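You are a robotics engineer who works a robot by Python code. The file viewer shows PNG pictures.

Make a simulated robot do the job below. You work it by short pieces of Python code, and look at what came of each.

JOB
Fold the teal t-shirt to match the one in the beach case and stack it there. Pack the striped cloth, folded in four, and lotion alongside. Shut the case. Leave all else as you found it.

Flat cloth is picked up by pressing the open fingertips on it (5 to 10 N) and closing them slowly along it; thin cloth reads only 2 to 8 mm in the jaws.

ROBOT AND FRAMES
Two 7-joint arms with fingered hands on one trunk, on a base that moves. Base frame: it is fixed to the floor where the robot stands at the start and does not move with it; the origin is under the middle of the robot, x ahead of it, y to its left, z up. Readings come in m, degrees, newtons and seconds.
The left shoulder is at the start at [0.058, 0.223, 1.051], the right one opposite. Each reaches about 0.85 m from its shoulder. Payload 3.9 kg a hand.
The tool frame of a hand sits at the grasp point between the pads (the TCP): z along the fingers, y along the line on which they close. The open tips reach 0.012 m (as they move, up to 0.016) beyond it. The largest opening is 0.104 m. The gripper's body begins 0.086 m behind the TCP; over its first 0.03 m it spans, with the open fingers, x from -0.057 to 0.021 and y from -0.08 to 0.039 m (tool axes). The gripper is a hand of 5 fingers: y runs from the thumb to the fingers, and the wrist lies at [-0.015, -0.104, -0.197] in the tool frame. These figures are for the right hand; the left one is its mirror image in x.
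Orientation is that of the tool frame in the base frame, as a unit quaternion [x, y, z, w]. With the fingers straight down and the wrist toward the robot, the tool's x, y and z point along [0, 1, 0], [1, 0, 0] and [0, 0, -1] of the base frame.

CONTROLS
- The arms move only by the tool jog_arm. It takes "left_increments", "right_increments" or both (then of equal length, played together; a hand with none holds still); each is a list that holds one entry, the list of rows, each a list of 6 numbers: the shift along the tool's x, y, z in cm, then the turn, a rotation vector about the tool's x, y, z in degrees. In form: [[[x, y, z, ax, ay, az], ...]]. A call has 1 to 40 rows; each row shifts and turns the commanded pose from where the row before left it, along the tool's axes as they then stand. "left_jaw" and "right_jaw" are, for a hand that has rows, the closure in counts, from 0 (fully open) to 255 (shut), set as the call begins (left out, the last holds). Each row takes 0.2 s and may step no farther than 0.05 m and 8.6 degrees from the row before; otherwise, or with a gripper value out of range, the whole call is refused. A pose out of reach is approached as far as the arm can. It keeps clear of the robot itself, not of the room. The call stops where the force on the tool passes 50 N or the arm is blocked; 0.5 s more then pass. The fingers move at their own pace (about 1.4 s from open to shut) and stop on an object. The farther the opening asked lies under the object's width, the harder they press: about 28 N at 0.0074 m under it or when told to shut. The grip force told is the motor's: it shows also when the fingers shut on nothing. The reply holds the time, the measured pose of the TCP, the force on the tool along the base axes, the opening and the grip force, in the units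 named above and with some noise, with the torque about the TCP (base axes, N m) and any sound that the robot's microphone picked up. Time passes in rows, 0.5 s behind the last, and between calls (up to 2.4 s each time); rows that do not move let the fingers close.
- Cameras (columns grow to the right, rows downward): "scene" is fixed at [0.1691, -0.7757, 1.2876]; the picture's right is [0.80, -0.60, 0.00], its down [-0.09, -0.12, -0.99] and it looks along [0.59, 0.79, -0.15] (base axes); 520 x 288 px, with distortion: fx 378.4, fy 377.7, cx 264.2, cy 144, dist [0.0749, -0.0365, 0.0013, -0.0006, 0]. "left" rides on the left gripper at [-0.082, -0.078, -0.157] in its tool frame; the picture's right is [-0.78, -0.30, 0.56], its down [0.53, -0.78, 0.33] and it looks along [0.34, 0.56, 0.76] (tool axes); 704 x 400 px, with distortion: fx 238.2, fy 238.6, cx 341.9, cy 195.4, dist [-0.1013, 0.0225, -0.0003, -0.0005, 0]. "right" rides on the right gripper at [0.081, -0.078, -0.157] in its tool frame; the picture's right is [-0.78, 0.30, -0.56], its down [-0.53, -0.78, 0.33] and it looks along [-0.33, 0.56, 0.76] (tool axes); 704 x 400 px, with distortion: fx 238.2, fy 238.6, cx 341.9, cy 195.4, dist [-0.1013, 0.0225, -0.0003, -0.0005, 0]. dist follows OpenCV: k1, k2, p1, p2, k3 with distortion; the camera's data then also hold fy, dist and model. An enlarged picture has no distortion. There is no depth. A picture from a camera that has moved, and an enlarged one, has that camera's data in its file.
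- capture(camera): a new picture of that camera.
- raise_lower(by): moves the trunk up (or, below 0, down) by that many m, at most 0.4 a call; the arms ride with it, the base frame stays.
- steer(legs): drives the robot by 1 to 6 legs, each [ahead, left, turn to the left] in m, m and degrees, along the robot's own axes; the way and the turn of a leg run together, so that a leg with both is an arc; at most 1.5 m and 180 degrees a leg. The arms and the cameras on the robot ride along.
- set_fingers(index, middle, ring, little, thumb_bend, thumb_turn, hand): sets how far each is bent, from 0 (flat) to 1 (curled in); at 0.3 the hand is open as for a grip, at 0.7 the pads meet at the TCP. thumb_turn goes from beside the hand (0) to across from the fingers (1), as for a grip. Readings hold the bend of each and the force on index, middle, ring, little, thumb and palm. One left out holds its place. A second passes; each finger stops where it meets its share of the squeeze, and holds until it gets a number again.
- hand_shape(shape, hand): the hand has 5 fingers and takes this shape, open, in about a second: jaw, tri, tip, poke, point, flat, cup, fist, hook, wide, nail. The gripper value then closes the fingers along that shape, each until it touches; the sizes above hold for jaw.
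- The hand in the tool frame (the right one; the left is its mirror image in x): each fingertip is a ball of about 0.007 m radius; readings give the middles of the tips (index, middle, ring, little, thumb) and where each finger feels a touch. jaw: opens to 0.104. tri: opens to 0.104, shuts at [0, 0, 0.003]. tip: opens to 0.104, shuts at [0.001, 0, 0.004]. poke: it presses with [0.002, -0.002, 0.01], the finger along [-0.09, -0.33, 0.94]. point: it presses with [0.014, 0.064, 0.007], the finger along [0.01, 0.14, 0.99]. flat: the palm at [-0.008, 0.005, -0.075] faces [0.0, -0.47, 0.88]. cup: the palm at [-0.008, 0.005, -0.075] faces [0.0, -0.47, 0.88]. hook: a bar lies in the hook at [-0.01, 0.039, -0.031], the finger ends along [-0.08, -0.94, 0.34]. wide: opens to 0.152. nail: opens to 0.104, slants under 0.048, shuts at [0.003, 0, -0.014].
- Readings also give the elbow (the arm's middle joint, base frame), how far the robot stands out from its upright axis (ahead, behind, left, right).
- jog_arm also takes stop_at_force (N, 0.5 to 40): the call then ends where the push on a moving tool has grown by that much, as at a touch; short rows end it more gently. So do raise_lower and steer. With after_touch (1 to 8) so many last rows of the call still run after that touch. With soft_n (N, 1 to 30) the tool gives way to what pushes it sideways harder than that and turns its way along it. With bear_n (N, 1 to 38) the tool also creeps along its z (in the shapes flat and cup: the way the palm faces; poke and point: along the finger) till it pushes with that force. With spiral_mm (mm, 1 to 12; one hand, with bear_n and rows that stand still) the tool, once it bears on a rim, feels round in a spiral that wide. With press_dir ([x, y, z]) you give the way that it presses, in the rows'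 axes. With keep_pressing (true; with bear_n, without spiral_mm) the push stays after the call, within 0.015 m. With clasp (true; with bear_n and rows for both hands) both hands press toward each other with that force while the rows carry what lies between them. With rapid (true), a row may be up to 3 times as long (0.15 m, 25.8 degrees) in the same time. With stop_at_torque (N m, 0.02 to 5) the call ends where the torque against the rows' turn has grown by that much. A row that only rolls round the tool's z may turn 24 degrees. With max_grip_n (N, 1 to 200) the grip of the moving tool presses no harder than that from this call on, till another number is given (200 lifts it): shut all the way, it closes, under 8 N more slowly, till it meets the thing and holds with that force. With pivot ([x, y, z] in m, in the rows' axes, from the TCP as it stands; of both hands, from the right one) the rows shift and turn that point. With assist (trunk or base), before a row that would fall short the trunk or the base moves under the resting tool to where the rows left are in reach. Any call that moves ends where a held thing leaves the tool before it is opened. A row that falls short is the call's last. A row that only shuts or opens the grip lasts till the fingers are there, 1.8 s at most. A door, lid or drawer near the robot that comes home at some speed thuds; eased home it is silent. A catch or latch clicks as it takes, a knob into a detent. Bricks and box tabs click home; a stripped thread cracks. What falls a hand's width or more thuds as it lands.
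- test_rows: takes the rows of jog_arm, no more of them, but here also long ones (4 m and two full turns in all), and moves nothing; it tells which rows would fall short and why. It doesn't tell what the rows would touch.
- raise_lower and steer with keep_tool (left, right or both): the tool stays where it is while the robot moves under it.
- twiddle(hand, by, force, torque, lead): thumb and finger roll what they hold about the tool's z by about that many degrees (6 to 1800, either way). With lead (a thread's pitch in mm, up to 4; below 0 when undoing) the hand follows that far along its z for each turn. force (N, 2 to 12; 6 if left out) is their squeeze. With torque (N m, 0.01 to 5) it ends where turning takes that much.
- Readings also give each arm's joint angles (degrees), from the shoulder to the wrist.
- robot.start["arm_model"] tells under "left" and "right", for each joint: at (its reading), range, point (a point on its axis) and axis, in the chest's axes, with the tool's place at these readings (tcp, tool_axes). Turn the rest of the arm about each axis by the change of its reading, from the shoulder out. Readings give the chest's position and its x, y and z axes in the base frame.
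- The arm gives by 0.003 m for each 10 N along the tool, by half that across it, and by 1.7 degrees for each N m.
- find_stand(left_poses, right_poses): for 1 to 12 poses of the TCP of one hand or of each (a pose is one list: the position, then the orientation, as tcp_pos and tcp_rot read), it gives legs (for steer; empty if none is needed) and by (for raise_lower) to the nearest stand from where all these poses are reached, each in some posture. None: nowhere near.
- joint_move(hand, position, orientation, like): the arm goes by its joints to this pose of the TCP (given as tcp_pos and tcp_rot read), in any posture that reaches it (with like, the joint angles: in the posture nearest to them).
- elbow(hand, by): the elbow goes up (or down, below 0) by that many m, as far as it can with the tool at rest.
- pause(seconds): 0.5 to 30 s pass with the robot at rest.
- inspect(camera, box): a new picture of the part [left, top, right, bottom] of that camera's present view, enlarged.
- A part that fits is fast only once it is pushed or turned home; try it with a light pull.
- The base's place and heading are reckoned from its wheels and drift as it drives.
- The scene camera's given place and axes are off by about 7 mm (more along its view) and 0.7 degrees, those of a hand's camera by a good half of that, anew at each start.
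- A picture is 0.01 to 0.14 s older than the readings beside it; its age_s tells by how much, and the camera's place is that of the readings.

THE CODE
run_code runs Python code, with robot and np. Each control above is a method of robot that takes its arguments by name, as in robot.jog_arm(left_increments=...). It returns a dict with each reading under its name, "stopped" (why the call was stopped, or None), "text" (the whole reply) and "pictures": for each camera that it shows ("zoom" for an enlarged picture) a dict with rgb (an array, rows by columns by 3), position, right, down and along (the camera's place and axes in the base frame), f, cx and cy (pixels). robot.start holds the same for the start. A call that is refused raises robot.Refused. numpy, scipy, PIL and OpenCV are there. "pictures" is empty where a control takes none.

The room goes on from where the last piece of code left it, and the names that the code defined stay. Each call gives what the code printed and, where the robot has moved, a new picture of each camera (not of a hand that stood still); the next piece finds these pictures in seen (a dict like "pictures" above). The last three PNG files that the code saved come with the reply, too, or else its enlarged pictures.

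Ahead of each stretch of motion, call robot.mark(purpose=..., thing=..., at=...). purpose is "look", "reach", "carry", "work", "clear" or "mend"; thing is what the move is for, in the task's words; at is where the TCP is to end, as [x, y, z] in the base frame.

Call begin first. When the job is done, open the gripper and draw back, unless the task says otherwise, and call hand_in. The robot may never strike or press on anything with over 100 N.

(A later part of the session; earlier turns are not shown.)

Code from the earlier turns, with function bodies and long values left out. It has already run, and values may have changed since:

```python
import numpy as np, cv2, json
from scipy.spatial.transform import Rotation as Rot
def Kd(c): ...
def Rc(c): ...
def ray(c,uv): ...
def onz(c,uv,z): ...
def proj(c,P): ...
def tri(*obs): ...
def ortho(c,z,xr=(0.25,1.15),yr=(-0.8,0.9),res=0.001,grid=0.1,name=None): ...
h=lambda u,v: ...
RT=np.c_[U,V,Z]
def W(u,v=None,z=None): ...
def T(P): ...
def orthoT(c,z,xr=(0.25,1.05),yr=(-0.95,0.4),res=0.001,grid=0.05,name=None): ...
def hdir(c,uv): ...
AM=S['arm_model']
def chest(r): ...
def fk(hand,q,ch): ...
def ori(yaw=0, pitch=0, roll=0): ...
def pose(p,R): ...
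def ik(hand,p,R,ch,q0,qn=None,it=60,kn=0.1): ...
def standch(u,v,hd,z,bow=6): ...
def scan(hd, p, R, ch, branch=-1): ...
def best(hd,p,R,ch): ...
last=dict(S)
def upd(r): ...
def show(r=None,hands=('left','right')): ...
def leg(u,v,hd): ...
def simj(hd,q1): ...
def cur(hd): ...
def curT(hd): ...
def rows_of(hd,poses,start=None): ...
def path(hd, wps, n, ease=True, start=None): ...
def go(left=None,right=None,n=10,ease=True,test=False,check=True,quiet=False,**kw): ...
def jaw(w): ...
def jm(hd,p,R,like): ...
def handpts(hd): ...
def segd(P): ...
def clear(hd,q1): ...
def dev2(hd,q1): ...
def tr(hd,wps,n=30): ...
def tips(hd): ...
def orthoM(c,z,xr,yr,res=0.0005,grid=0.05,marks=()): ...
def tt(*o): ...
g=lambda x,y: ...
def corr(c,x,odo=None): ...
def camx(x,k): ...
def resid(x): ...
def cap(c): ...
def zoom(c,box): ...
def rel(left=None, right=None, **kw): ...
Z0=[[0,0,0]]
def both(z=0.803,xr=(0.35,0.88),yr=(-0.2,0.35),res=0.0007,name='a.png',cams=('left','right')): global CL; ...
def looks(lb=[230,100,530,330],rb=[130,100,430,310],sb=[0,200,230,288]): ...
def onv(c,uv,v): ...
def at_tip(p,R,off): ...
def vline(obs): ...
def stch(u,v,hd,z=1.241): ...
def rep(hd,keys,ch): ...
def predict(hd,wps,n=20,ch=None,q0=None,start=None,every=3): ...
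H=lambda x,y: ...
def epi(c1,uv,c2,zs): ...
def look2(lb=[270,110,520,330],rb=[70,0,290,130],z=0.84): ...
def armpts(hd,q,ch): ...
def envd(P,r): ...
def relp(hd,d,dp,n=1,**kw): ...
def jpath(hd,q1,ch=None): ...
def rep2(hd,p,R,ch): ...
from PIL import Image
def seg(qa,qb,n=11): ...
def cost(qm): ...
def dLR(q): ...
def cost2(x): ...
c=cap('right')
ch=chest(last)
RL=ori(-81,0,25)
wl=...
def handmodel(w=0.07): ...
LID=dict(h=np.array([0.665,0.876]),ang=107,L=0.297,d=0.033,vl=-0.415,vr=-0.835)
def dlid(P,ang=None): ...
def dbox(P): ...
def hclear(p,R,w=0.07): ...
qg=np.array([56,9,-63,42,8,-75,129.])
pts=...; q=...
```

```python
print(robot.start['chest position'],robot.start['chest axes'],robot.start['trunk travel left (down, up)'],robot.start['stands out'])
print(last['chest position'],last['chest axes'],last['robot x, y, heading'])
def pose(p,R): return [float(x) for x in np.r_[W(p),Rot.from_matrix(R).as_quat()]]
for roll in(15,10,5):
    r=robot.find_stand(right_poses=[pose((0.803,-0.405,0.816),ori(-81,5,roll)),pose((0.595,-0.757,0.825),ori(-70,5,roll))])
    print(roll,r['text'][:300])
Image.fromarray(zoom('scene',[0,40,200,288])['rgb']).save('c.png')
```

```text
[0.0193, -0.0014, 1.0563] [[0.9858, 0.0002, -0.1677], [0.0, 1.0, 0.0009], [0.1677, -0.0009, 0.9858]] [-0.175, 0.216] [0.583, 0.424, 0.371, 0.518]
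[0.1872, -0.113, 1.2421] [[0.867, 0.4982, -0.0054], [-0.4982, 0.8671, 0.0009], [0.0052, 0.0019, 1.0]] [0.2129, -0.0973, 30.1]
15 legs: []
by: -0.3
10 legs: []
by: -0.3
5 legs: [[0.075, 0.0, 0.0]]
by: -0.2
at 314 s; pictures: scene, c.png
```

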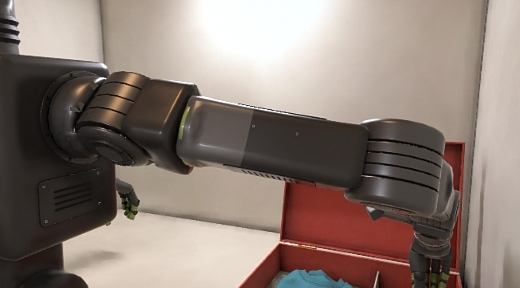

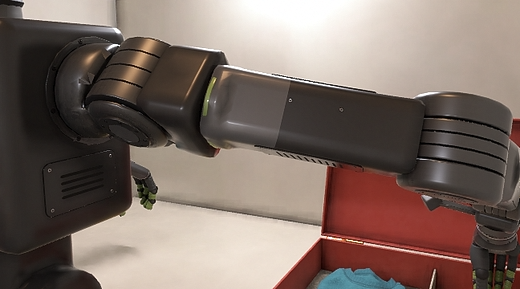

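```python
sc=cap('scene')
for uv in((117,218),(110,70),(62,250),(75,275)):
    o,v=ray(sc,uv);o=T(o);v=T(v)
    print(uv,[(o+v*(vv-o[1])/v[1]).round(3) for vv in(-0.32,-0.26)])
def chlow(dz):
    f=dz/0.186;Rz=Rot.from_euler('z',30,degrees=True).as_matrix()
    return ch[0]+Rz@np.array([0.049*f,0,-dz]),Rz@Rot.from_euler('y',9.7*f,degrees=True).as_matrix()
c2=chlow(0.12)
for roll,pitch in((10,5),(5,5),(0,5)):
    R=ori(-81,pitch,roll);p=(0.803,-0.405,0.816)
    q,e,pts=ik('right',W(p),R,c2,qg,[62,8,-60,40,12,-88,115])
    A,r=armpts('right',q,c2)
    print(roll,pitch,q.round().astype(int).tolist(),round(e,4),hclear(p,R),'arm',round((dlid(A[:7])-r[:7]).min(),3),round((dbox(A[:7])-r[:7]).min(),3))
R=ori(-81,5,8);p=(0.803,-0.405,0.816);q,e,pts=ik('right',W(p),R,c2,qg,[62,8,-60,40,12,-88,115])
for yaw in(-80,-60,-45):
    wp=[((0.80,-0.33,0.85),R),((0.70,-0.30,0.92),R),((0.58,-0.40,0.93),ori(-70,5,8)),((0.55,-0.62,0.92),ori(yaw,5,8)),((0.59,-0.757,0.89),ori(yaw,5,8)),((0.595,-0.757,0.825),ori(yaw,5,8))]
    print('yaw',yaw);q2=predict('right',wp,n=36,ch=c2,q0=q,start=(W(p),R),every=4)
    A,r=armpts('right',q2,c2);print(hclear((0.595,-0.757,0.825),ori(yaw,5,8)),round((dlid(A[:7])-r[:7]).min(),3),round((dbox(A[:7])-r[:7]).min(),3))
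```

```text
(117, 218) [array([ 0.204, -0.32 ,  1.078]), array([ 0.264, -0.26 ,  1.049])]
(110, 70) [array([ 0.206, -0.32 ,  1.308]), array([ 0.266, -0.26 ,  1.311])]
(62, 250) [array([ 0.106, -0.32 ,  1.066]), array([ 0.153, -0.26 ,  1.036])]
(75, 275) [array([ 0.124, -0.32 ,  1.022]), array([ 0.173, -0.26 ,  0.986])]
10 5 [71, 9, -59, 51, 12, -102, 112] 0.0 (np.float64(0.013), np.float64(0.068), np.float64(0.002)) arm 0.031 0.047
5 5 [74, 6, -59, 43, 13, -101, 108] 0.0 (np.float64(0.02), np.float64(0.076), np.float64(0.002)) arm 0.033 0.061
0 5 [78, 1, -59, 31, 14, -100, 103] 0.0 (np.float64(0.028), np.float64(0.085), np.float64(0.002)) arm 0.039 0.08
yaw -80
   [ 0.8  -0.33  0.85] [77, -1, -59, 44, 12, -107, 113] elb [ 0.49 -0.39  1.02] err 0.0
   [ 0.72 -0.3   0.91] [95, 9, -93, 71, 58, -115, 139] elb [ 0.5  -0.45  1.11] err 0.0
   [ 0.66 -0.32  0.93] [103, 18, -100, 94, 69, -115, 150] elb [ 0.49 -0.5   1.15] err 0.0
   [ 0.59 -0.39  0.93] [107, 35, -103, 120, 69, -115, 153] elb [ 0.45 -0.59  1.16] err 0.0
   [ 0.56 -0.47  0.93] [109, 51, -106, 129, 65, -113, 149] elb [ 0.39 -0.66  1.16] err 0.0
   [ 0.55 -0.57  0.92] [111, 67, -109, 129, 57, -109, 137] elb [ 0.32 -0.71  1.15] err 0.0
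   [ 0.56 -0.66  0.92] [112, 79, -111, 121, 50, -100, 123] elb [ 0.26 -0.73  1.13] err 0.0
   [ 0.59 -0.75  0.9 ] [111, 82, -113, 105, 47, -86, 110] elb [ 0.24 -0.74  1.13] err 0.0
   [ 0.6  -0.76  0.82] [103, 78, -118, 99, 44, -76, 118] elb [ 0.26 -0.73  1.12] err 0.0
(np.float64(0.034), np.float64(-0.012), np.float64(0.011)) 0.111 0.077
yaw -60
   [ 0.8  -0.33  0.85] [77, -1, -59, 44, 12, -107, 113] elb [ 0.49 -0.39  1.02] err 0.0
   [ 0.72 -0.3   0.91] [95, 9, -93, 71, 58, -115, 139] elb [ 0.5  -0.45  1.11] err 0.0
   [ 0.66 -0.32  0.93] [103, 18, -100, 94, 69, -115, 150] elb [ 0.49 -0.5   1.15] err 0.0
   [ 0.59 -0.39  0.93] [107, 35, -103, 120, 69, -115, 153] elb [ 0.45 -0.59  1.16] err 0.0
   [ 0.56 -0.47  0.93] [110, 53, -107, 132, 61, -110, 143] elb [ 0.38 -0.67  1.16] err 0.0
   [ 0.55 -0.57  0.92] [113, 74, -111, 133, 50, -99, 122] elb [ 0.28 -0.72  1.14] err 0.0
   [ 0.56 -0.66  0.92] [114, 88, -112, 125, 45, -86, 103] elb [ 0.21 -0.74  1.12] err 0.0
   [ 0.59 -0.75  0.9 ] [112, 90, -113, 108, 46, -71, 90] elb [ 0.2  -0.74  1.12] err 0.0
   [ 0.6  -0.76  0.82] [105, 85, -120, 102, 40, -60, 100] elb [ 0.22 -0.74  1.12] err 0.0
(np.float64(0.033), np.float64(-0.012), np.float64(0.011)) 0.143 0.077
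yaw -45
   [ 0.8  -0.33  0.85] [77, -1, -59, 44, 12, -107, 113] elb [ 0.49 -0.39  1.02] err 0.0
   [ 0.72 -0.3   0.91] [95, 9, -93, 71, 58, -115, 139] elb [ 0.5  -0.45  1.11] err 0.0
   [ 0.66 -0.32  0.93] [103, 18, -100, 94, 69, -115, 150] elb [ 0.49 -0.5   1.15] err 0.0
   [ 0.59 -0.39  0.93] [107, 35, -103, 120, 69, -115, 153] elb [ 0.45 -0.59  1.16] err 0.0
   [ 0.56 -0.47  0.93] [110, 56, -107, 134, 58, -107, 138] elb [ 0.37 -0.67  1.16] err 0.0
   [ 0.55 -0.57  0.92] [114, 80, -111, 135, 47, -91, 110] elb [ 0.25 -0.73  1.13] err 0.0
   [ 0.56 -0.66  0.92] [115, 94, -112, 125, 47, -73, 86] elb [ 0.17 -0.74  1.11] err 0.0
   [ 0.59 -0.75  0.9 ] [114, 94, -113, 107, 51, -59, 72] elb [ 0.17 -0.74  1.11] err 0.0
   [ 0.6  -0.76  0.82] [107, 89, -121, 101, 43, -47, 83] elb [ 0.2  -0.74  1.11] err 0.0
(np.float64(0.023), np.float64(-0.012), np.float64(0.011)) 0.161 0.077
at 314 s; pictures: none, as the robot has not moved
```

```python
robot.mark(purpose='reach',thing='lotion',at=list(W(0.803,-0.405,0.817)))
go(right=[((0.54,-0.755,0.92),ori(0,-4,0)),((0.52,-0.69,0.955),ori(-4,0,0))],n=6,right_jaw=jaw(0.075))
c=cap('right')
Image.fromarray(np.hstack([orthoM(c,z,(0.34,0.70),(-0.90,-0.38),0.0007) for z in(0.82,0.855)])).save('a.png')
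looks(None,[150,150,480,400],None)
```

```text
t 315.7 stopped None
  right [ 0.5187 -0.6885  0.9543] ypr [-4.   0.2  0.1] F [0.8 0.2 0.1] w 0.0736 g 0.2 ff [0.1, 0.0, 0.1, 0.1, 0.1, 0.1] q [52, 97, -72, 109, 69, -35, 29] elb [ 0.13 -0.74  1.26]
at 316 s; pictures: scene, right, a.png, b.png
```

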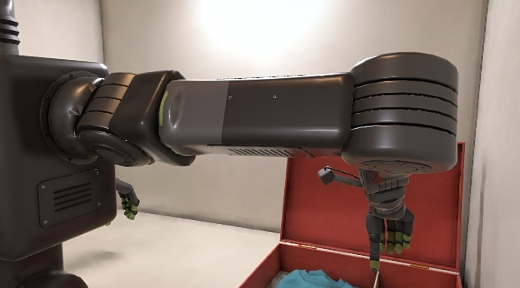

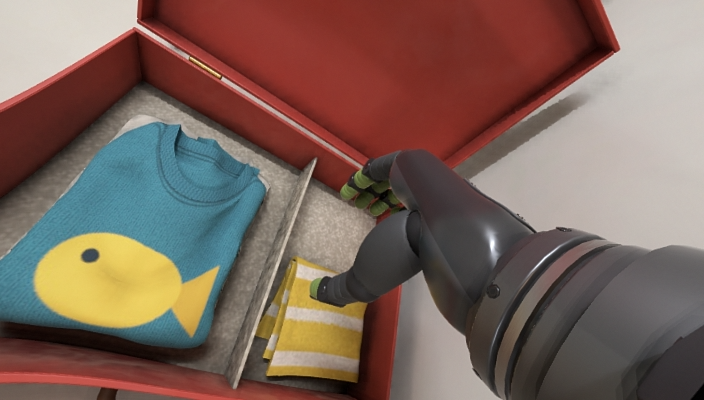

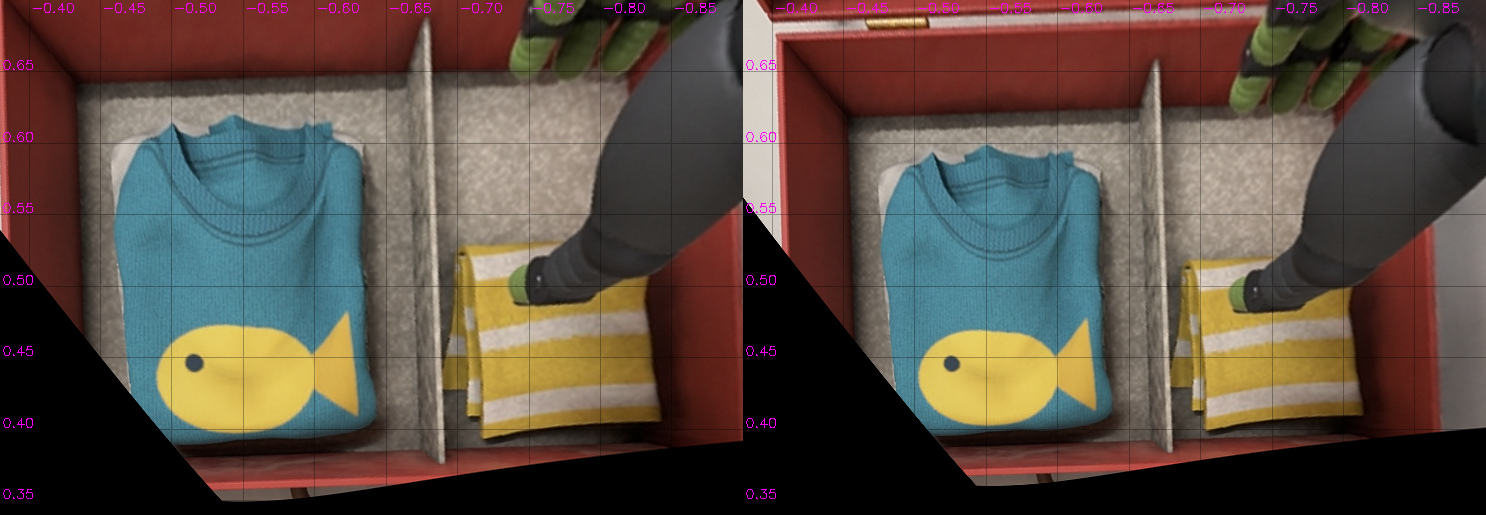

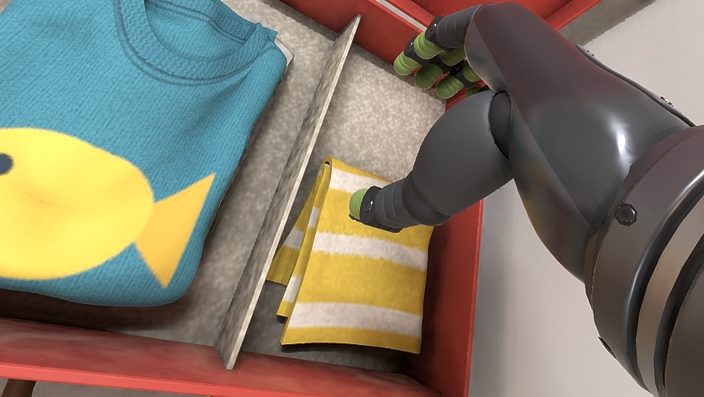

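```python
def sweep(wps,n=24,chh=None,w=0.075,q0=None,start=None,ang=None,pr=True):
    chh=chest(last) if chh is None else chh
    q=np.array(last['right_joint angles'] if q0 is None else q0,float);rg=np.array(AM['right']['range']);m=[9,9,9,9,0];rows=[]
    for k,(P,R) in enumerate(path('right',wps,n,False,start)):
        for i in range(25):
            p,Rr,pts,ax=fk('right',q,chh);e=np.r_[P-p,0.3*Rot.from_matrix(R@Rr.T).as_rotvec()]
            if np.linalg.norm(e)<3e-4:break
            J=np.r_[np.cross(ax,p-pts).T,0.3*ax.T];ww=np.ones(7)
            for _ in range(3):
                Jw=J*ww;dq=np.degrees(ww*(Jw.T@np.linalg.solve(Jw@Jw.T+1e-4*np.eye(6),e)))
                bad=((q<=rg[:,0]+.01)&(dq<0))|((q>=rg[:,1]-.01)&(dq>0))
                if not bad.any():break
                ww[bad]=0
            q=np.clip(q+dq*min(1,15/max(np.abs(dq).max(),1e-9)),rg[:,0],rg[:,1])
        A,r=armpts('right',q,chh);hc=hclear(T(P),R,w)
        x=[hc[0],hc[1],round((dlid(A[:7])-r[:7]).min(),3),round((dbox(A[:7])-r[:7]).min(),3),round(np.linalg.norm(e),3)]
        if pr and (k%3==2 or k==n-1): print('  ',T(P).round(3),q.round().astype(int).tolist(),'hand lid/box, arm lid/box, err',[float(t) for t in x])
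        m=[min(a,b) for a,b in zip(m[:4],x[:4])]+[max(m[4],x[4])]
    print('min',[float(t) for t in m]);return q
wl=[((0.54,-0.51,0.965),ori(-20,4,0)),((0.63,-0.335,0.96),ori(-48,10,8)),((0.745,-0.29,0.945),ori(-76,18,14))]
sweep(wl);print(tr('right',wl))
```

```text
[ 0.518 -0.621  0.96 ] [53, 93, -72, 121, 48, -46, 57] hand lid/box, arm lid/box, err [0.114, 0.073, 0.273, 0.224, 0.0]
   [ 0.525 -0.556  0.964] [54, 84, -71, 129, 38, -63, 74] hand lid/box, arm lid/box, err [0.109, 0.076, 0.27, 0.225, 0.0]
   [ 0.546 -0.497  0.965] [56, 70, -71, 130, 31, -81, 85] hand lid/box, arm lid/box, err [0.09, 0.076, 0.252, 0.222, 0.0]
   [ 0.576 -0.436  0.964] [57, 53, -72, 125, 25, -97, 96] hand lid/box, arm lid/box, err [0.064, 0.073, 0.227, 0.194, 0.0]
   [ 0.607 -0.377  0.962] [59, 38, -73, 116, 20, -107, 104] hand lid/box, arm lid/box, err [0.04, 0.08, 0.214, 0.163, 0.0]
   [ 0.635 -0.327  0.959] [60, 24, -74, 104, 16, -114, 112] hand lid/box, arm lid/box, err [0.05, 0.087, 0.204, 0.15, 0.0]
   [ 0.683 -0.3    0.954] [67, 13, -81, 83, 18, -115, 122] hand lid/box, arm lid/box, err [0.056, 0.097, 0.186, 0.171, 0.0]
   [ 0.745 -0.29   0.945] [69, -2, -81, 51, 15, -107, 125] hand lid/box, arm lid/box, err [0.063, 0.116, 0.183, 0.187, 0.0]
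min [0.04, 0.069, 0.181, 0.15, 0.0]
every row is in reach
at 316 s; pictures: scene
```

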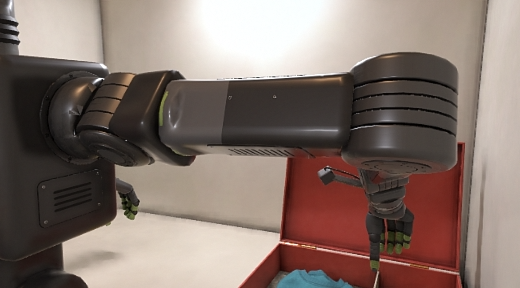

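```python
go(right=wl,n=22)
cR1=cap('right')
Image.fromarray(np.hstack([orthoM(cR1,z,(0.60,0.92),(-0.58,-0.22),0.0005,marks=list(tips('right'))) for z in(0.815,0.876)])).save('a.png')
```

```text
t 321.3 stopped None
  right [ 0.7462 -0.2902  0.9443] ypr [-75.8  18.3  13.7] F [ 0.  -0.1  0.6] w 0.0736 g 0.1 ff [0.0, 0.0, 0.0, 0.0, 0.1, 0.0] q [70, -2, -81, 52, 16, -108, 126] elb [ 0.45 -0.39  1.13]
at 321 s; pictures: scene, right, a.png
```

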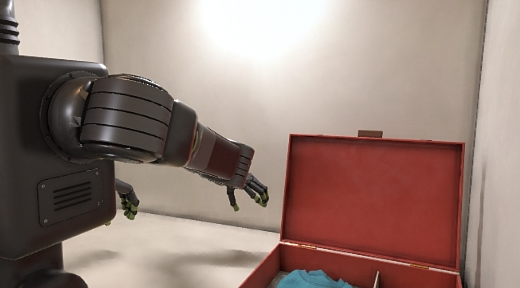

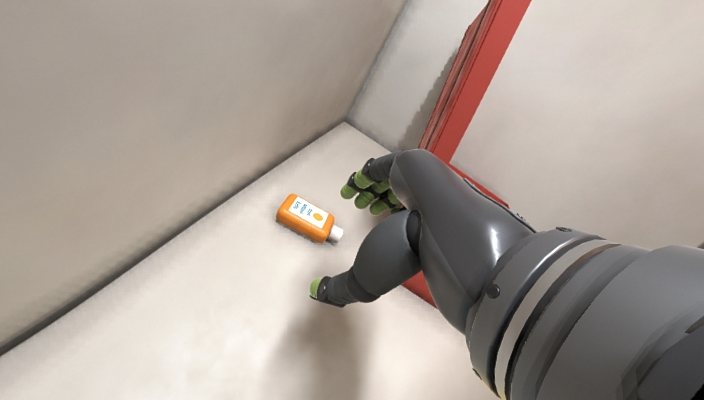

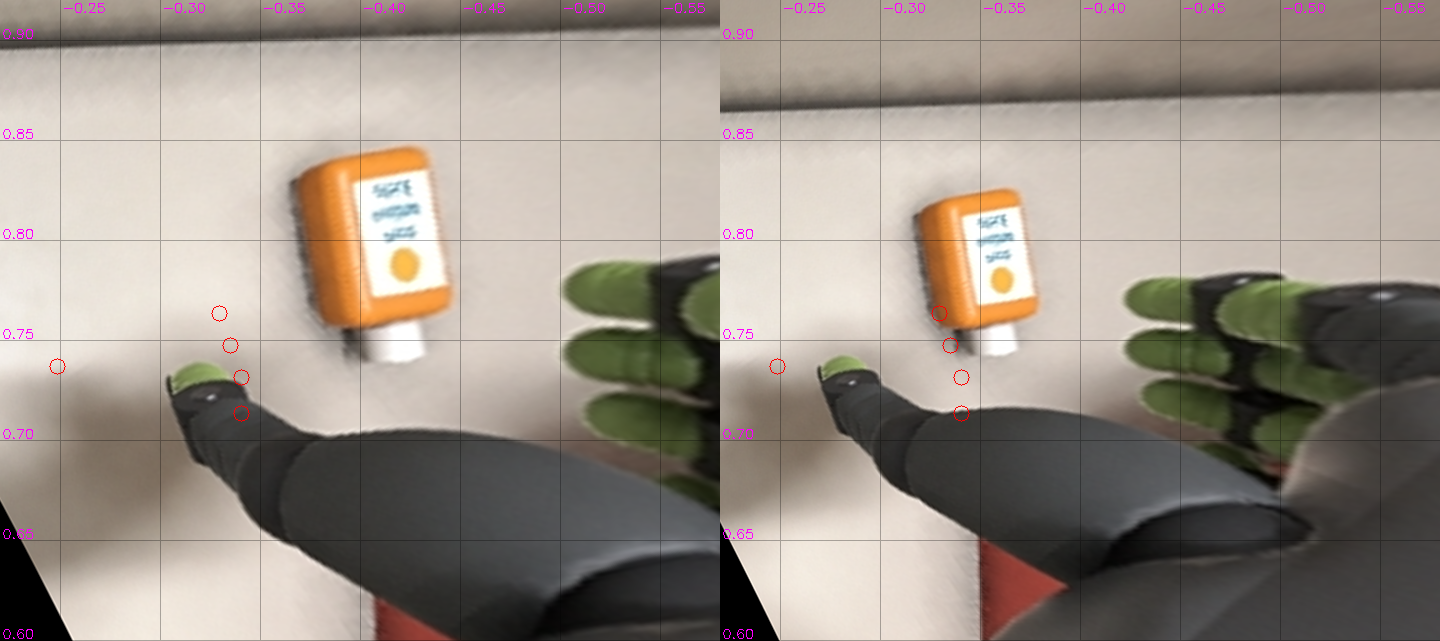

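```python
z1=zoom('right',[380,0,620,240]);Image.fromarray(z1['rgb']).save('b.png');print(z1['rgb'].shape)
def onv(c,uv,vv):
    o,v=ray(c,uv);o=T(o);v=T(v);return (o+v*(vv-o[1])/v[1]).round(3)
print(T(cR1['position']))
for uv in((451,161),(532,0),(428,148),(500,0),(420,146),(489,3)): print(uv,onv(cR1,uv,-0.417))
```

```text
(397, 704, 3)
[ 0.7539 -0.1507  1.0848]
(451, 161) [ 0.693 -0.417  1.007]
(532, 0) [ 0.73  -0.417  1.152]
(428, 148) [ 0.721 -0.417  1.005]
(500, 0) [ 0.751 -0.417  1.141]
(420, 146) [ 0.73  -0.417  1.001]
(489, 3) [ 0.757 -0.417  1.136]
at 321 s; pictures: b.png
```

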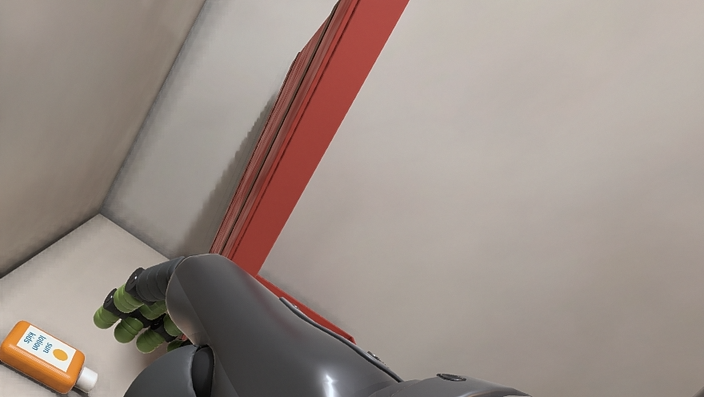

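```python
LID.update(h=np.array([0.66,0.876]),ang=104.5,d=0.029,L=0.295)
upd(robot.raise_lower(by=-0.08,keep_tool='left'));show();print(T(last['chest position']),last['text'][:200])
RG=ori(-81.5,1,11)
wg=[((0.785,-0.35,0.853),ori(-80,19,12)),((0.801,-0.402,0.843),ori(-81.5,13,11))]
q=sweep(wg+[((0.803,-0.409,0.8165),RG)],n=15);print(tr('right',wg+[((0.803,-0.409,0.8165),RG)]))
```

```text
t 323.1 stopped None
  left [0.5481 0.0214 0.9197] ypr [-19.9   0.2   0.1] F [ 0.   0.1 -0.2] w 0.0498 g 0.1 ff [0.0, 0.0, 0.0, 0.0, 0.0, 0.1] q [55, 64, -56, 131, 52, -71, 43] elb [0.29 0.32 1.07]
  right [ 0.7457 -0.2907  0.8634] ypr [-75.7  17.9  13.6] F [0.3 0.3 0. ] w 0.0736 g 0.2 ff [0.0, 0.0, 0.0, 0.1, 0.0, 0.1] q [55, -8, -47, 57, -26, -109, 106] elb [ 0.42 -0.35  0.98]
[ 0.12   -0.1863  1.1614] t: 323.1
left_tcp_pos: [0.464, 0.2926, 0.9197]
left_tcp_rot: [0.642, 0.767, 0.002, 0.0]
left_force: [0.0, 0.1, -0.2]
left_torque: [0.02, -0.02, -0.02]
left_width: 0.0498
left_gripper_force: 0.1
left_s
   [ 0.769 -0.321  0.858] [58, -7, -45, 49, -25, -105, 107] hand lid/box, arm lid/box, err [0.038, 0.068, 0.146, 0.061, 0.0]
   [ 0.786 -0.353  0.852] [61, -7, -43, 41, -24, -100, 108] hand lid/box, arm lid/box, err [0.029, 0.067, 0.12, 0.073, 0.0]
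   [ 0.799 -0.394  0.846] [62, -3, -40, 40, -20, -96, 106] hand lid/box, arm lid/box, err [0.019, 0.075, 0.078, 0.069, 0.0]
   [ 0.802 -0.406  0.835] [62, -1, -36, 40, -17, -94, 104] hand lid/box, arm lid/box, err [0.018, 0.073, 0.055, 0.066, 0.0]
   [ 0.803 -0.409  0.816] [61, 1, -32, 40, -12, -91, 103] hand lid/box, arm lid/box, err [0.022, 0.066, 0.037, 0.061, 0.0]
min [0.018, 0.066, 0.037, 0.052, 0.0]
every row is in reach
at 323 s; pictures: scene, right
```

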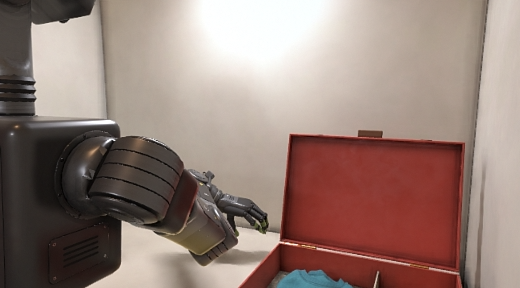

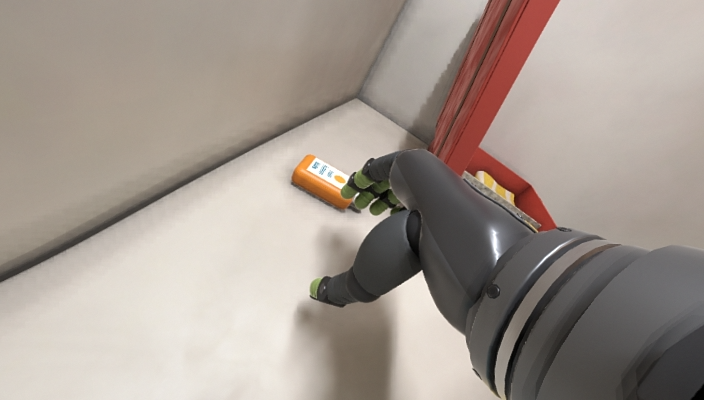

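```python
go(right=wg,n=9,stop_at_force=None) if False else go(right=wg,n=9)
cR2=cap('right');print(tips('right').round(3))
Image.fromarray(np.hstack([orthoM(cR2,z,(0.66,0.90),(-0.54,-0.30),0.0004,marks=list(tips('right'))) for z in(0.803,0.826)])).save('a.png')
Image.fromarray(zoom('scene',[180,160,330,270])['rgb']).save('c.png')
```

```text
t 325.3 stopped None
  right [ 0.8006 -0.4023  0.8439] ypr [-81.3  13.5  10.9] F [ 0.4  0.3 -0.3] w 0.0736 g 0.1 ff [0.0, 0.0, 0.0, 0.0, 0.0, 0.0] q [68, 2, -60, 39, 2, -97, 113] elb [ 0.46 -0.41  1.03]
[[ 0.814 -0.444  0.851]
 [ 0.797 -0.447  0.85 ]
 [ 0.781 -0.451  0.849]
 [ 0.764 -0.45   0.859]
 [ 0.795 -0.359  0.83 ]]
at 325 s; pictures: scene, right, a.png, c.png
```

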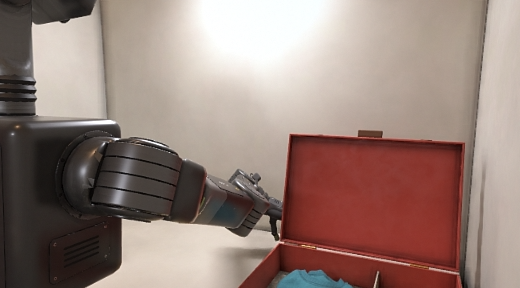

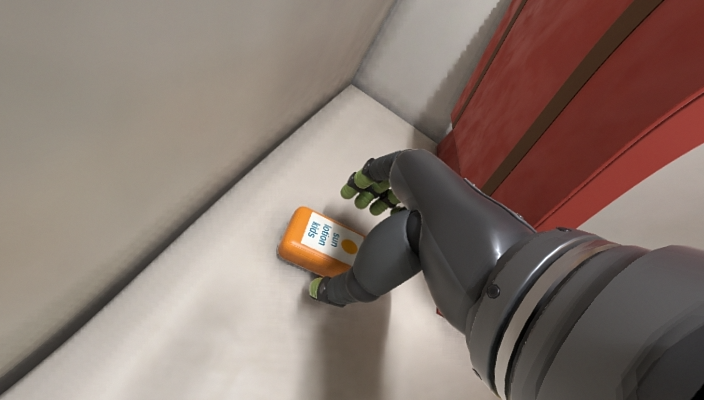

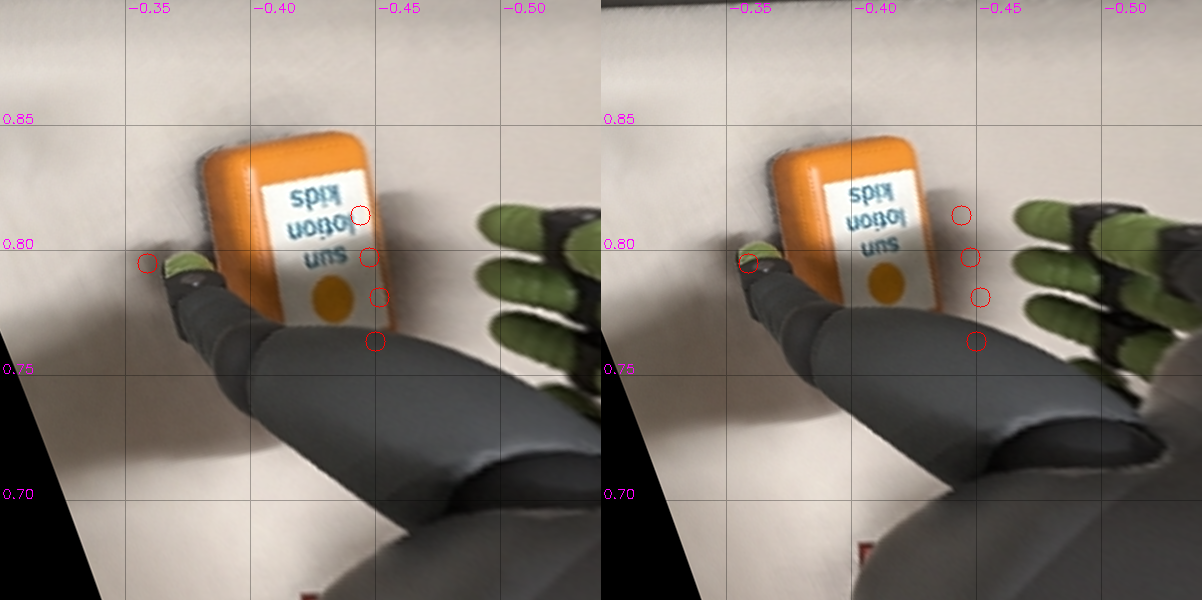

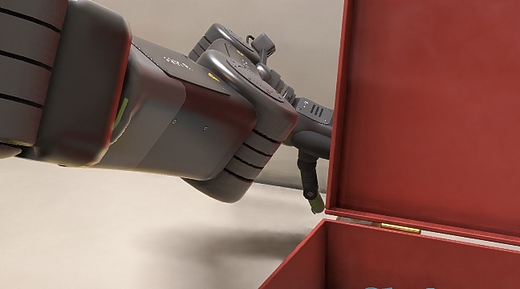

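```python
go(right=[((0.803,-0.409,0.832),ori(-81.5,6,11)),((0.803,-0.410,0.817),RG)],n=6,stop_at_force=8)
if last['stopped'] is None:
    rel(right=Z0*1,right_jaw=255,max_grip_n=15)
print(tips('right').round(3))
looks(None,[230,140,450,320],None)
```

```text
t 327.2 stopped None
  right [ 0.8024 -0.4083  0.8155] ypr [-82.    0.7  10.9] F [ 0.1  0.2 -0.6] w 0.0736 g 0.0 ff [0.1, 0.0, 0.1, 0.1, 0.0, 0.0] q [66, 6, -53, 40, 9, -92, 111] elb [ 0.46 -0.43  1.03]
t 328.7 stopped None
  right [ 0.8025 -0.4085  0.8157] ypr [-81.8   0.8  11.1] F [ 0.2 -0.5 -0.7] w 0.0467 g 15.4 ff [7.0, 2.3, 2.8, 0.4, 12.5, 0.0] q [66, 6, -53, 40, 9, -92, 111] elb [ 0.46 -0.43  1.03]
[[ 0.814 -0.437  0.814]
 [ 0.796 -0.44   0.811]
 [ 0.78  -0.441  0.81 ]
 [ 0.763 -0.443  0.82 ]
 [ 0.802 -0.376  0.812]]
at 329 s; pictures: scene, right, b.png
```

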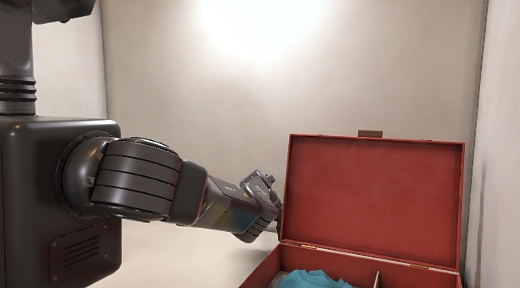

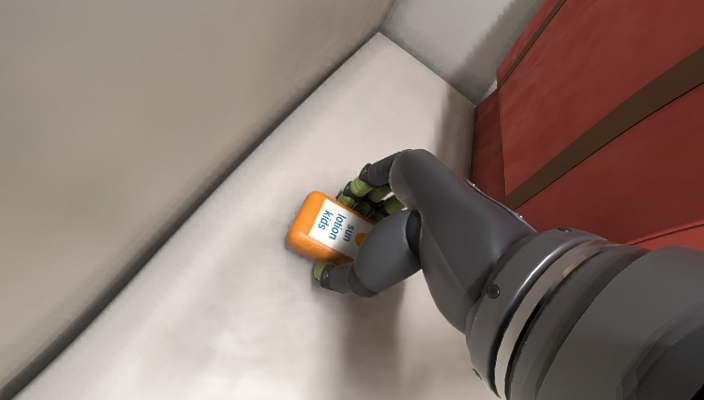

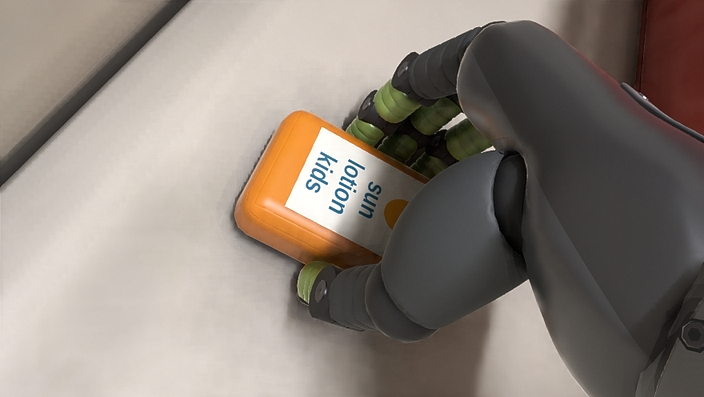

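```python
p0,R0=cur('right');Rb=RT@Rot.from_euler('z',8.5,degrees=True).as_matrix()
B=np.array([[a,b,c] for a in(-0.043,0.042) for b in(-0.024,0.024) for c in(-0.013,0.013)]+[[-0.063,b,0] for b in(-0.011,0.011)])
Bt=(W(0.801,-0.409,0.813)+B@Rb.T-p0)@R0
def comp(p,R,w=0.064):
    H,r=handmodel(w);P=np.array(p)+T(H@R.T);Q=np.array(p)+T(Bt@R.T)
    def d(P,r):
        return np.array([np.min(np.hypot(np.maximum(0,P[:,2]-0.855),np.maximum(0,-0.676-P[:,1]))-r),np.min(np.hypot(np.maximum(0,P[:,2]-0.876),np.maximum(0,P[:,1]+0.833))-r),np.min(np.hypot(np.maximum(0,P[:,2]-0.876),np.maximum(0,0.656-P[:,0]))-r),np.min(dlid(P)-r)])
    return np.r_[np.minimum(d(P,r),d(Q,0)),Q[:,0].min()-0.535]
for yaw in(-75,-60,-45,-35,-25,-10):
    bst=max(((comp((u,v,0.822),ori(yaw,1,11)).min(),u,v) for u in np.arange(0.58,0.61,0.003) for v in np.arange(-0.77,-0.73,0.003)))
    print(yaw,np.round(bst,3),comp((bst[1],bst[2],0.822),ori(yaw,1,11)).round(3))
wc=[((0.803,-0.40,0.835),ori(-81,6,12)),((0.785,-0.33,0.865),ori(-78,10,15)),((0.70,-0.29,0.91),ori(-62,4,18)),((0.59,-0.36,0.93),ori(-42,0,16)),((0.55,-0.55,0.93),ori(-35,0,12)),((0.575,-0.725,0.915),ori(-35,1,11)),((0.59,-0.742,0.87),ori(-35,1,11))]
sweep(wc,n=36,w=0.047);print(tr('right',wc,40))
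```

```text
-75 [ 0.004  0.604 -0.734] [0.004 0.025 0.007 0.032 0.004]
-60 [ 0.005  0.601 -0.731] [0.007 0.02  0.008 0.024 0.005]
-45 [ 0.01   0.598 -0.734] [0.012 0.013 0.012 0.017 0.01 ]
-35 [ 0.011  0.592 -0.734] [0.011 0.013 0.012 0.018 0.011]
-25 [ 0.011  0.589 -0.734] [0.011 0.016 0.011 0.016 0.014]
-10 [ 0.014  0.58  -0.734] [0.014 0.024 0.016 0.021 0.014]
   [ 0.801 -0.367  0.85 ] [67, 2, -58, 44, 4, -97, 114] hand lid/box, arm lid/box, err [0.025, 0.075, 0.074, 0.085, 0.0]
   [ 0.768 -0.321  0.875] [64, 5, -59, 62, 3, -106, 114] hand lid/box, arm lid/box, err [0.034, 0.069, 0.112, 0.068, 0.0]
   [ 0.713 -0.295  0.904] [60, 11, -58, 87, 6, -114, 112] hand lid/box, arm lid/box, err [0.045, 0.075, 0.141, 0.049, 0.0]
   [ 0.663 -0.297  0.92 ] [62, 21, -64, 104, 19, -115, 114] hand lid/box, arm lid/box, err [0.052, 0.075, 0.161, 0.066, 0.0]
   [ 0.604 -0.341  0.929] [58, 35, -60, 122, 26, -113, 109] hand lid/box, arm lid/box, err [0.053, 0.048, 0.199, 0.067, 0.0]
   [ 0.574 -0.395  0.93 ] [54, 48, -55, 131, 32, -106, 105] hand lid/box, arm lid/box, err [0.062, 0.039, 0.209, 0.084, 0.0]
   [ 0.559 -0.458  0.93 ] [50, 63, -50, 134, 37, -95, 99] hand lid/box, arm lid/box, err [0.075, 0.039, 0.22, 0.134, 0.0]
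   [ 0.552 -0.524  0.93 ] [45, 78, -47, 132, 44, -80, 93] hand lid/box, arm lid/box, err [0.082, 0.04, 0.225, 0.185, 0.0]
   [ 0.549 -0.589  0.929] [42, 89, -47, 126, 49, -64, 86] hand lid/box, arm lid/box, err [0.084, 0.039, 0.227, 0.188, 0.0]
   [ 0.556 -0.662  0.926] [40, 96, -49, 116, 56, -51, 76] hand lid/box, arm lid/box, err [0.077, 0.036, 0.22, 0.184, 0.0]
   [ 0.571 -0.718  0.917] [39, 95, -50, 105, 62, -45, 65] hand lid/box, arm lid/box, err [0.06, 0.028, 0.203, 0.175, 0.0]
   [ 0.59  -0.742  0.87 ] [37, 88, -51, 95, 60, -41, 61] hand lid/box, arm lid/box, err [0.031, -0.008, 0.173, 0.128, 0.0]
min [0.018, -0.008, 0.042, 0.045, 0.0]
every row is in reach
at 329 s; pictures: scene
```

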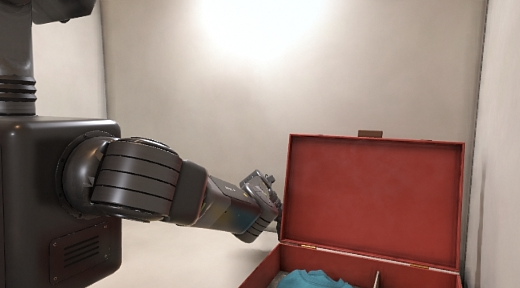

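```python
RP=ori(-12,1,11)
wc=[((0.803,-0.40,0.835),ori(-81,6,12)),((0.785,-0.33,0.865),ori(-78,10,15)),((0.70,-0.29,0.91),ori(-62,4,18)),((0.59,-0.36,0.93),ori(-42,0,16)),((0.55,-0.55,0.93),ori(-25,0,12)),((0.57,-0.72,0.918),ori(-13,1,11)),((0.581,-0.737,0.875),RP)]
q=sweep(wc+[((0.582,-0.737,0.825),RP)],n=39,w=0.047);print(envd(*armpts('right',q,chest(last))))
robot.mark(purpose='carry',thing='lotion',at=list(W(0.582,-0.737,0.823)))
go(right=wc,n=34)
c=cap('right');print(tips('right').round(3))
Image.fromarray(np.hstack([orthoM(c,z,(0.42,0.72),(-0.90,-0.60),0.0005,marks=list(tips('right'))) for z in(0.81,0.876)])).save('a.png')
```

```text
[ 0.801 -0.369  0.85 ] [67, 2, -57, 44, 4, -97, 114] hand lid/box, arm lid/box, err [0.025, 0.075, 0.073, 0.085, 0.0]
   [ 0.771 -0.322  0.873] [64, 4, -59, 61, 3, -106, 115] hand lid/box, arm lid/box, err [0.034, 0.07, 0.111, 0.07, 0.0]
   [ 0.717 -0.296  0.903] [60, 11, -58, 85, 6, -113, 112] hand lid/box, arm lid/box, err [0.044, 0.074, 0.139, 0.05, 0.0]
   [ 0.67  -0.294  0.918] [61, 19, -62, 102, 16, -115, 113] hand lid/box, arm lid/box, err [0.051, 0.077, 0.159, 0.058, 0.0]
   [ 0.611 -0.334  0.928] [59, 33, -61, 120, 25, -114, 111] hand lid/box, arm lid/box, err [0.053, 0.052, 0.193, 0.068, 0.0]
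   [ 0.578 -0.386  0.93 ] [55, 47, -56, 130, 32, -106, 104] hand lid/box, arm lid/box, err [0.059, 0.039, 0.208, 0.084, 0.0]
   [ 0.562 -0.446  0.93 ] [51, 63, -52, 133, 38, -92, 97] hand lid/box, arm lid/box, err [0.072, 0.039, 0.219, 0.134, 0.0]
   [ 0.553 -0.51   0.93 ] [46, 78, -49, 131, 46, -74, 87] hand lid/box, arm lid/box, err [0.079, 0.04, 0.225, 0.186, 0.0]
   [ 0.549 -0.572  0.93 ] [43, 91, -49, 126, 54, -57, 74] hand lid/box, arm lid/box, err [0.081, 0.04, 0.228, 0.189, 0.0]
   [ 0.553 -0.643  0.928] [41, 97, -51, 115, 68, -42, 54] hand lid/box, arm lid/box, err [0.076, 0.038, 0.223, 0.186, 0.0]
   [ 0.564 -0.704  0.922] [41, 97, -52, 101, 86, -36, 29] hand lid/box, arm lid/box, err [0.063, 0.032, 0.21, 0.18, 0.0]
   [ 0.58  -0.735  0.888] [40, 91, -53, 90, 94, -35, 13] hand lid/box, arm lid/box, err [0.039, -0.002, 0.186, 0.146, 0.0]
   [ 0.582 -0.737  0.825] [36, 86, -57, 85, 94, -28, 10] hand lid/box, arm lid/box, err [0.023, -0.012, 0.168, 0.083, 0.0]
min [0.018, -0.012, 0.042, 0.043, 0.0]
{'lid': np.float64(0.0037126983838792413), 'box': np.float64(-0.04), 'tab': np.float64(0.0025999999999999704), 'wall': np.float64(0.05429999999999995)}
t 336.7 stopped None
  right [ 0.5814 -0.7397  0.8758] ypr [-11.9   1.   11.2] F [ 0.5  0.5 -2.1] w 0.045 g 15.1 ff [8.1, 3.2, 2.5, 0.3, 14.3, 0.0] q [36, 90, -50, 88, 94, -34, 11] elb [ 0.18 -0.74  1.15]
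[[ 0.611 -0.739  0.873]
 [ 0.608 -0.756  0.87 ]
 [ 0.604 -0.773  0.871]
 [ 0.6   -0.789  0.88 ]
 [ 0.55  -0.731  0.872]]
at 337 s; pictures: scene, right, a.png
```

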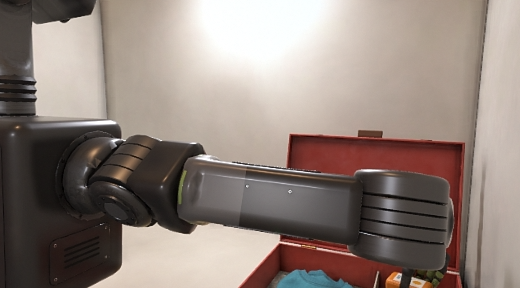

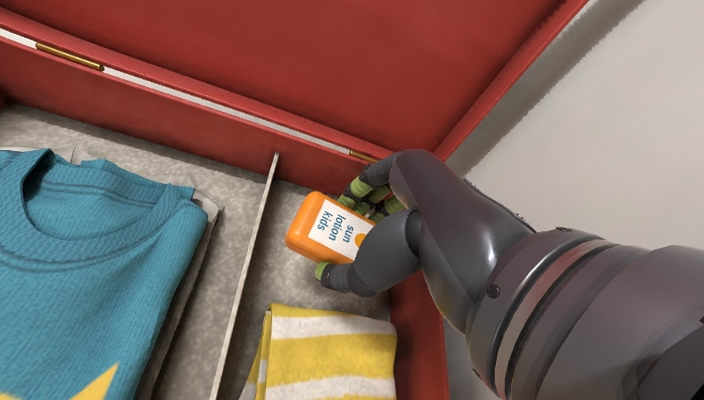

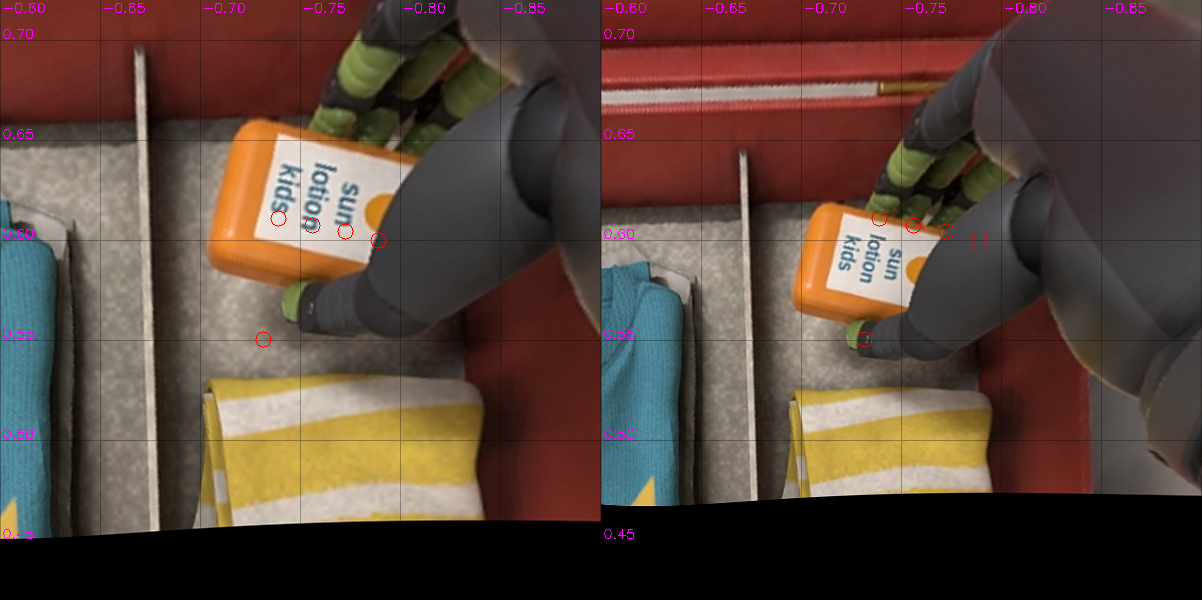

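```python
go(right=[((0.586,-0.738,0.836),RP)],n=5)
rel(right=[[0,0,-0.002]]*10,stop_at_force=3)
print(tips('right').round(3))
looks(None,[200,110,460,400],None)
```

```text
t 338.2 stopped None
  right [ 0.5868 -0.737   0.8365] ypr [-11.9   1.   11.2] F [-0.1  0.3 -0.5] w 0.045 g 14.9 ff [8.3, 3.2, 2.6, 0.3, 14.3, 0.1] q [34, 86, -52, 85, 93, -30, 10] elb [ 0.19 -0.74  1.13]
t 340.6 stopped stopped in row 10 (right hand): the force on the tool changed by as much as was asked; the commanded pose now lies on the row's line, as far along as the tool got
  right [ 0.5867 -0.7379  0.8222] ypr [-11.9   0.9  11.1] F [0.2 0.4 0.2] w 0.045 g 15.9 ff [8.5, 3.2, 2.4, 0.3, 14.4, 0.0] q [33, 84, -52, 84, 92, -29, 10] elb [ 0.19 -0.74  1.12]
[[ 0.616 -0.737  0.82 ]
 [ 0.613 -0.754  0.816]
 [ 0.61  -0.771  0.817]
 [ 0.606 -0.787  0.826]
 [ 0.556 -0.73   0.818]]
at 341 s; pictures: scene, right, b.png
```

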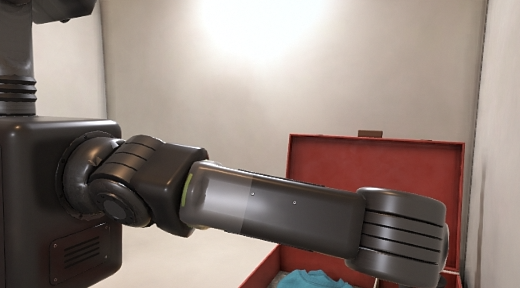

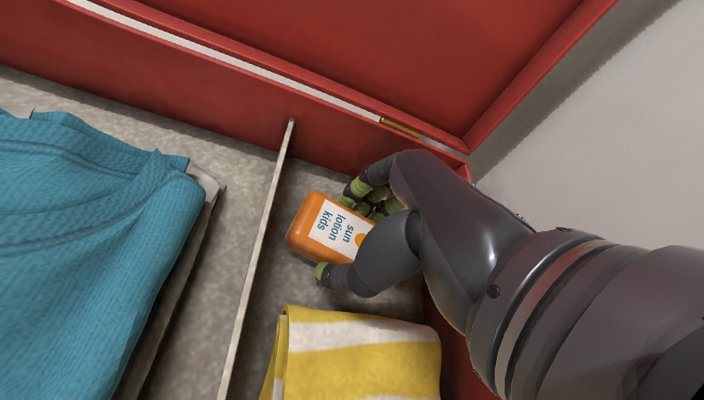

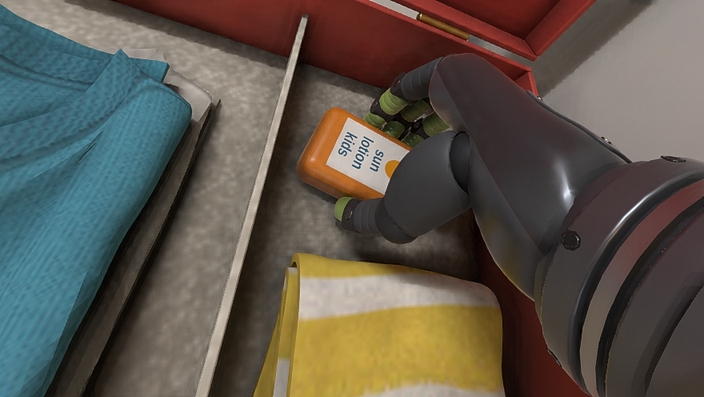

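```python
robot.mark(purpose='clear',thing='lotion',at=list(W(0.55,-0.70,0.98)))
rel(right=Z0*1,right_jaw=jaw(0.064))
go(right=[((0.583,-0.736,0.875),ori(-12,3,9)),((0.555,-0.69,0.99),ori(-6,15,3))],n=9)
cA=cap('right')
Image.fromarray(np.hstack([orthoM(cA,z,(0.34,0.70),(-0.90,-0.38),0.0007) for z in(0.825,0.876)])).save('a.png')
```

```text
t 342.2 stopped None
  right [ 0.5869 -0.738   0.8225] ypr [-11.9   1.   11.2] F [ 0.7  0.2 -0.5] w 0.0652 g 0.0 ff [0.1, 0.0, 0.1, 0.0, 0.0, 0.0] q [33, 85, -52, 84, 92, -29, 10] elb [ 0.19 -0.74  1.12]
t 345.1 stopped None
  right [ 0.5553 -0.6882  0.9874] ypr [-6.2 14.9  2.6] F [0.4 0.7 0.7] w 0.0651 g 0.1 ff [0.1, 0.1, 0.0, 0.1, 0.1, 0.1] q [39, 109, -51, 115, 70, -24, 38] elb [ 0.11 -0.73  1.24]
at 345 s; pictures: scene, right, a.png
```

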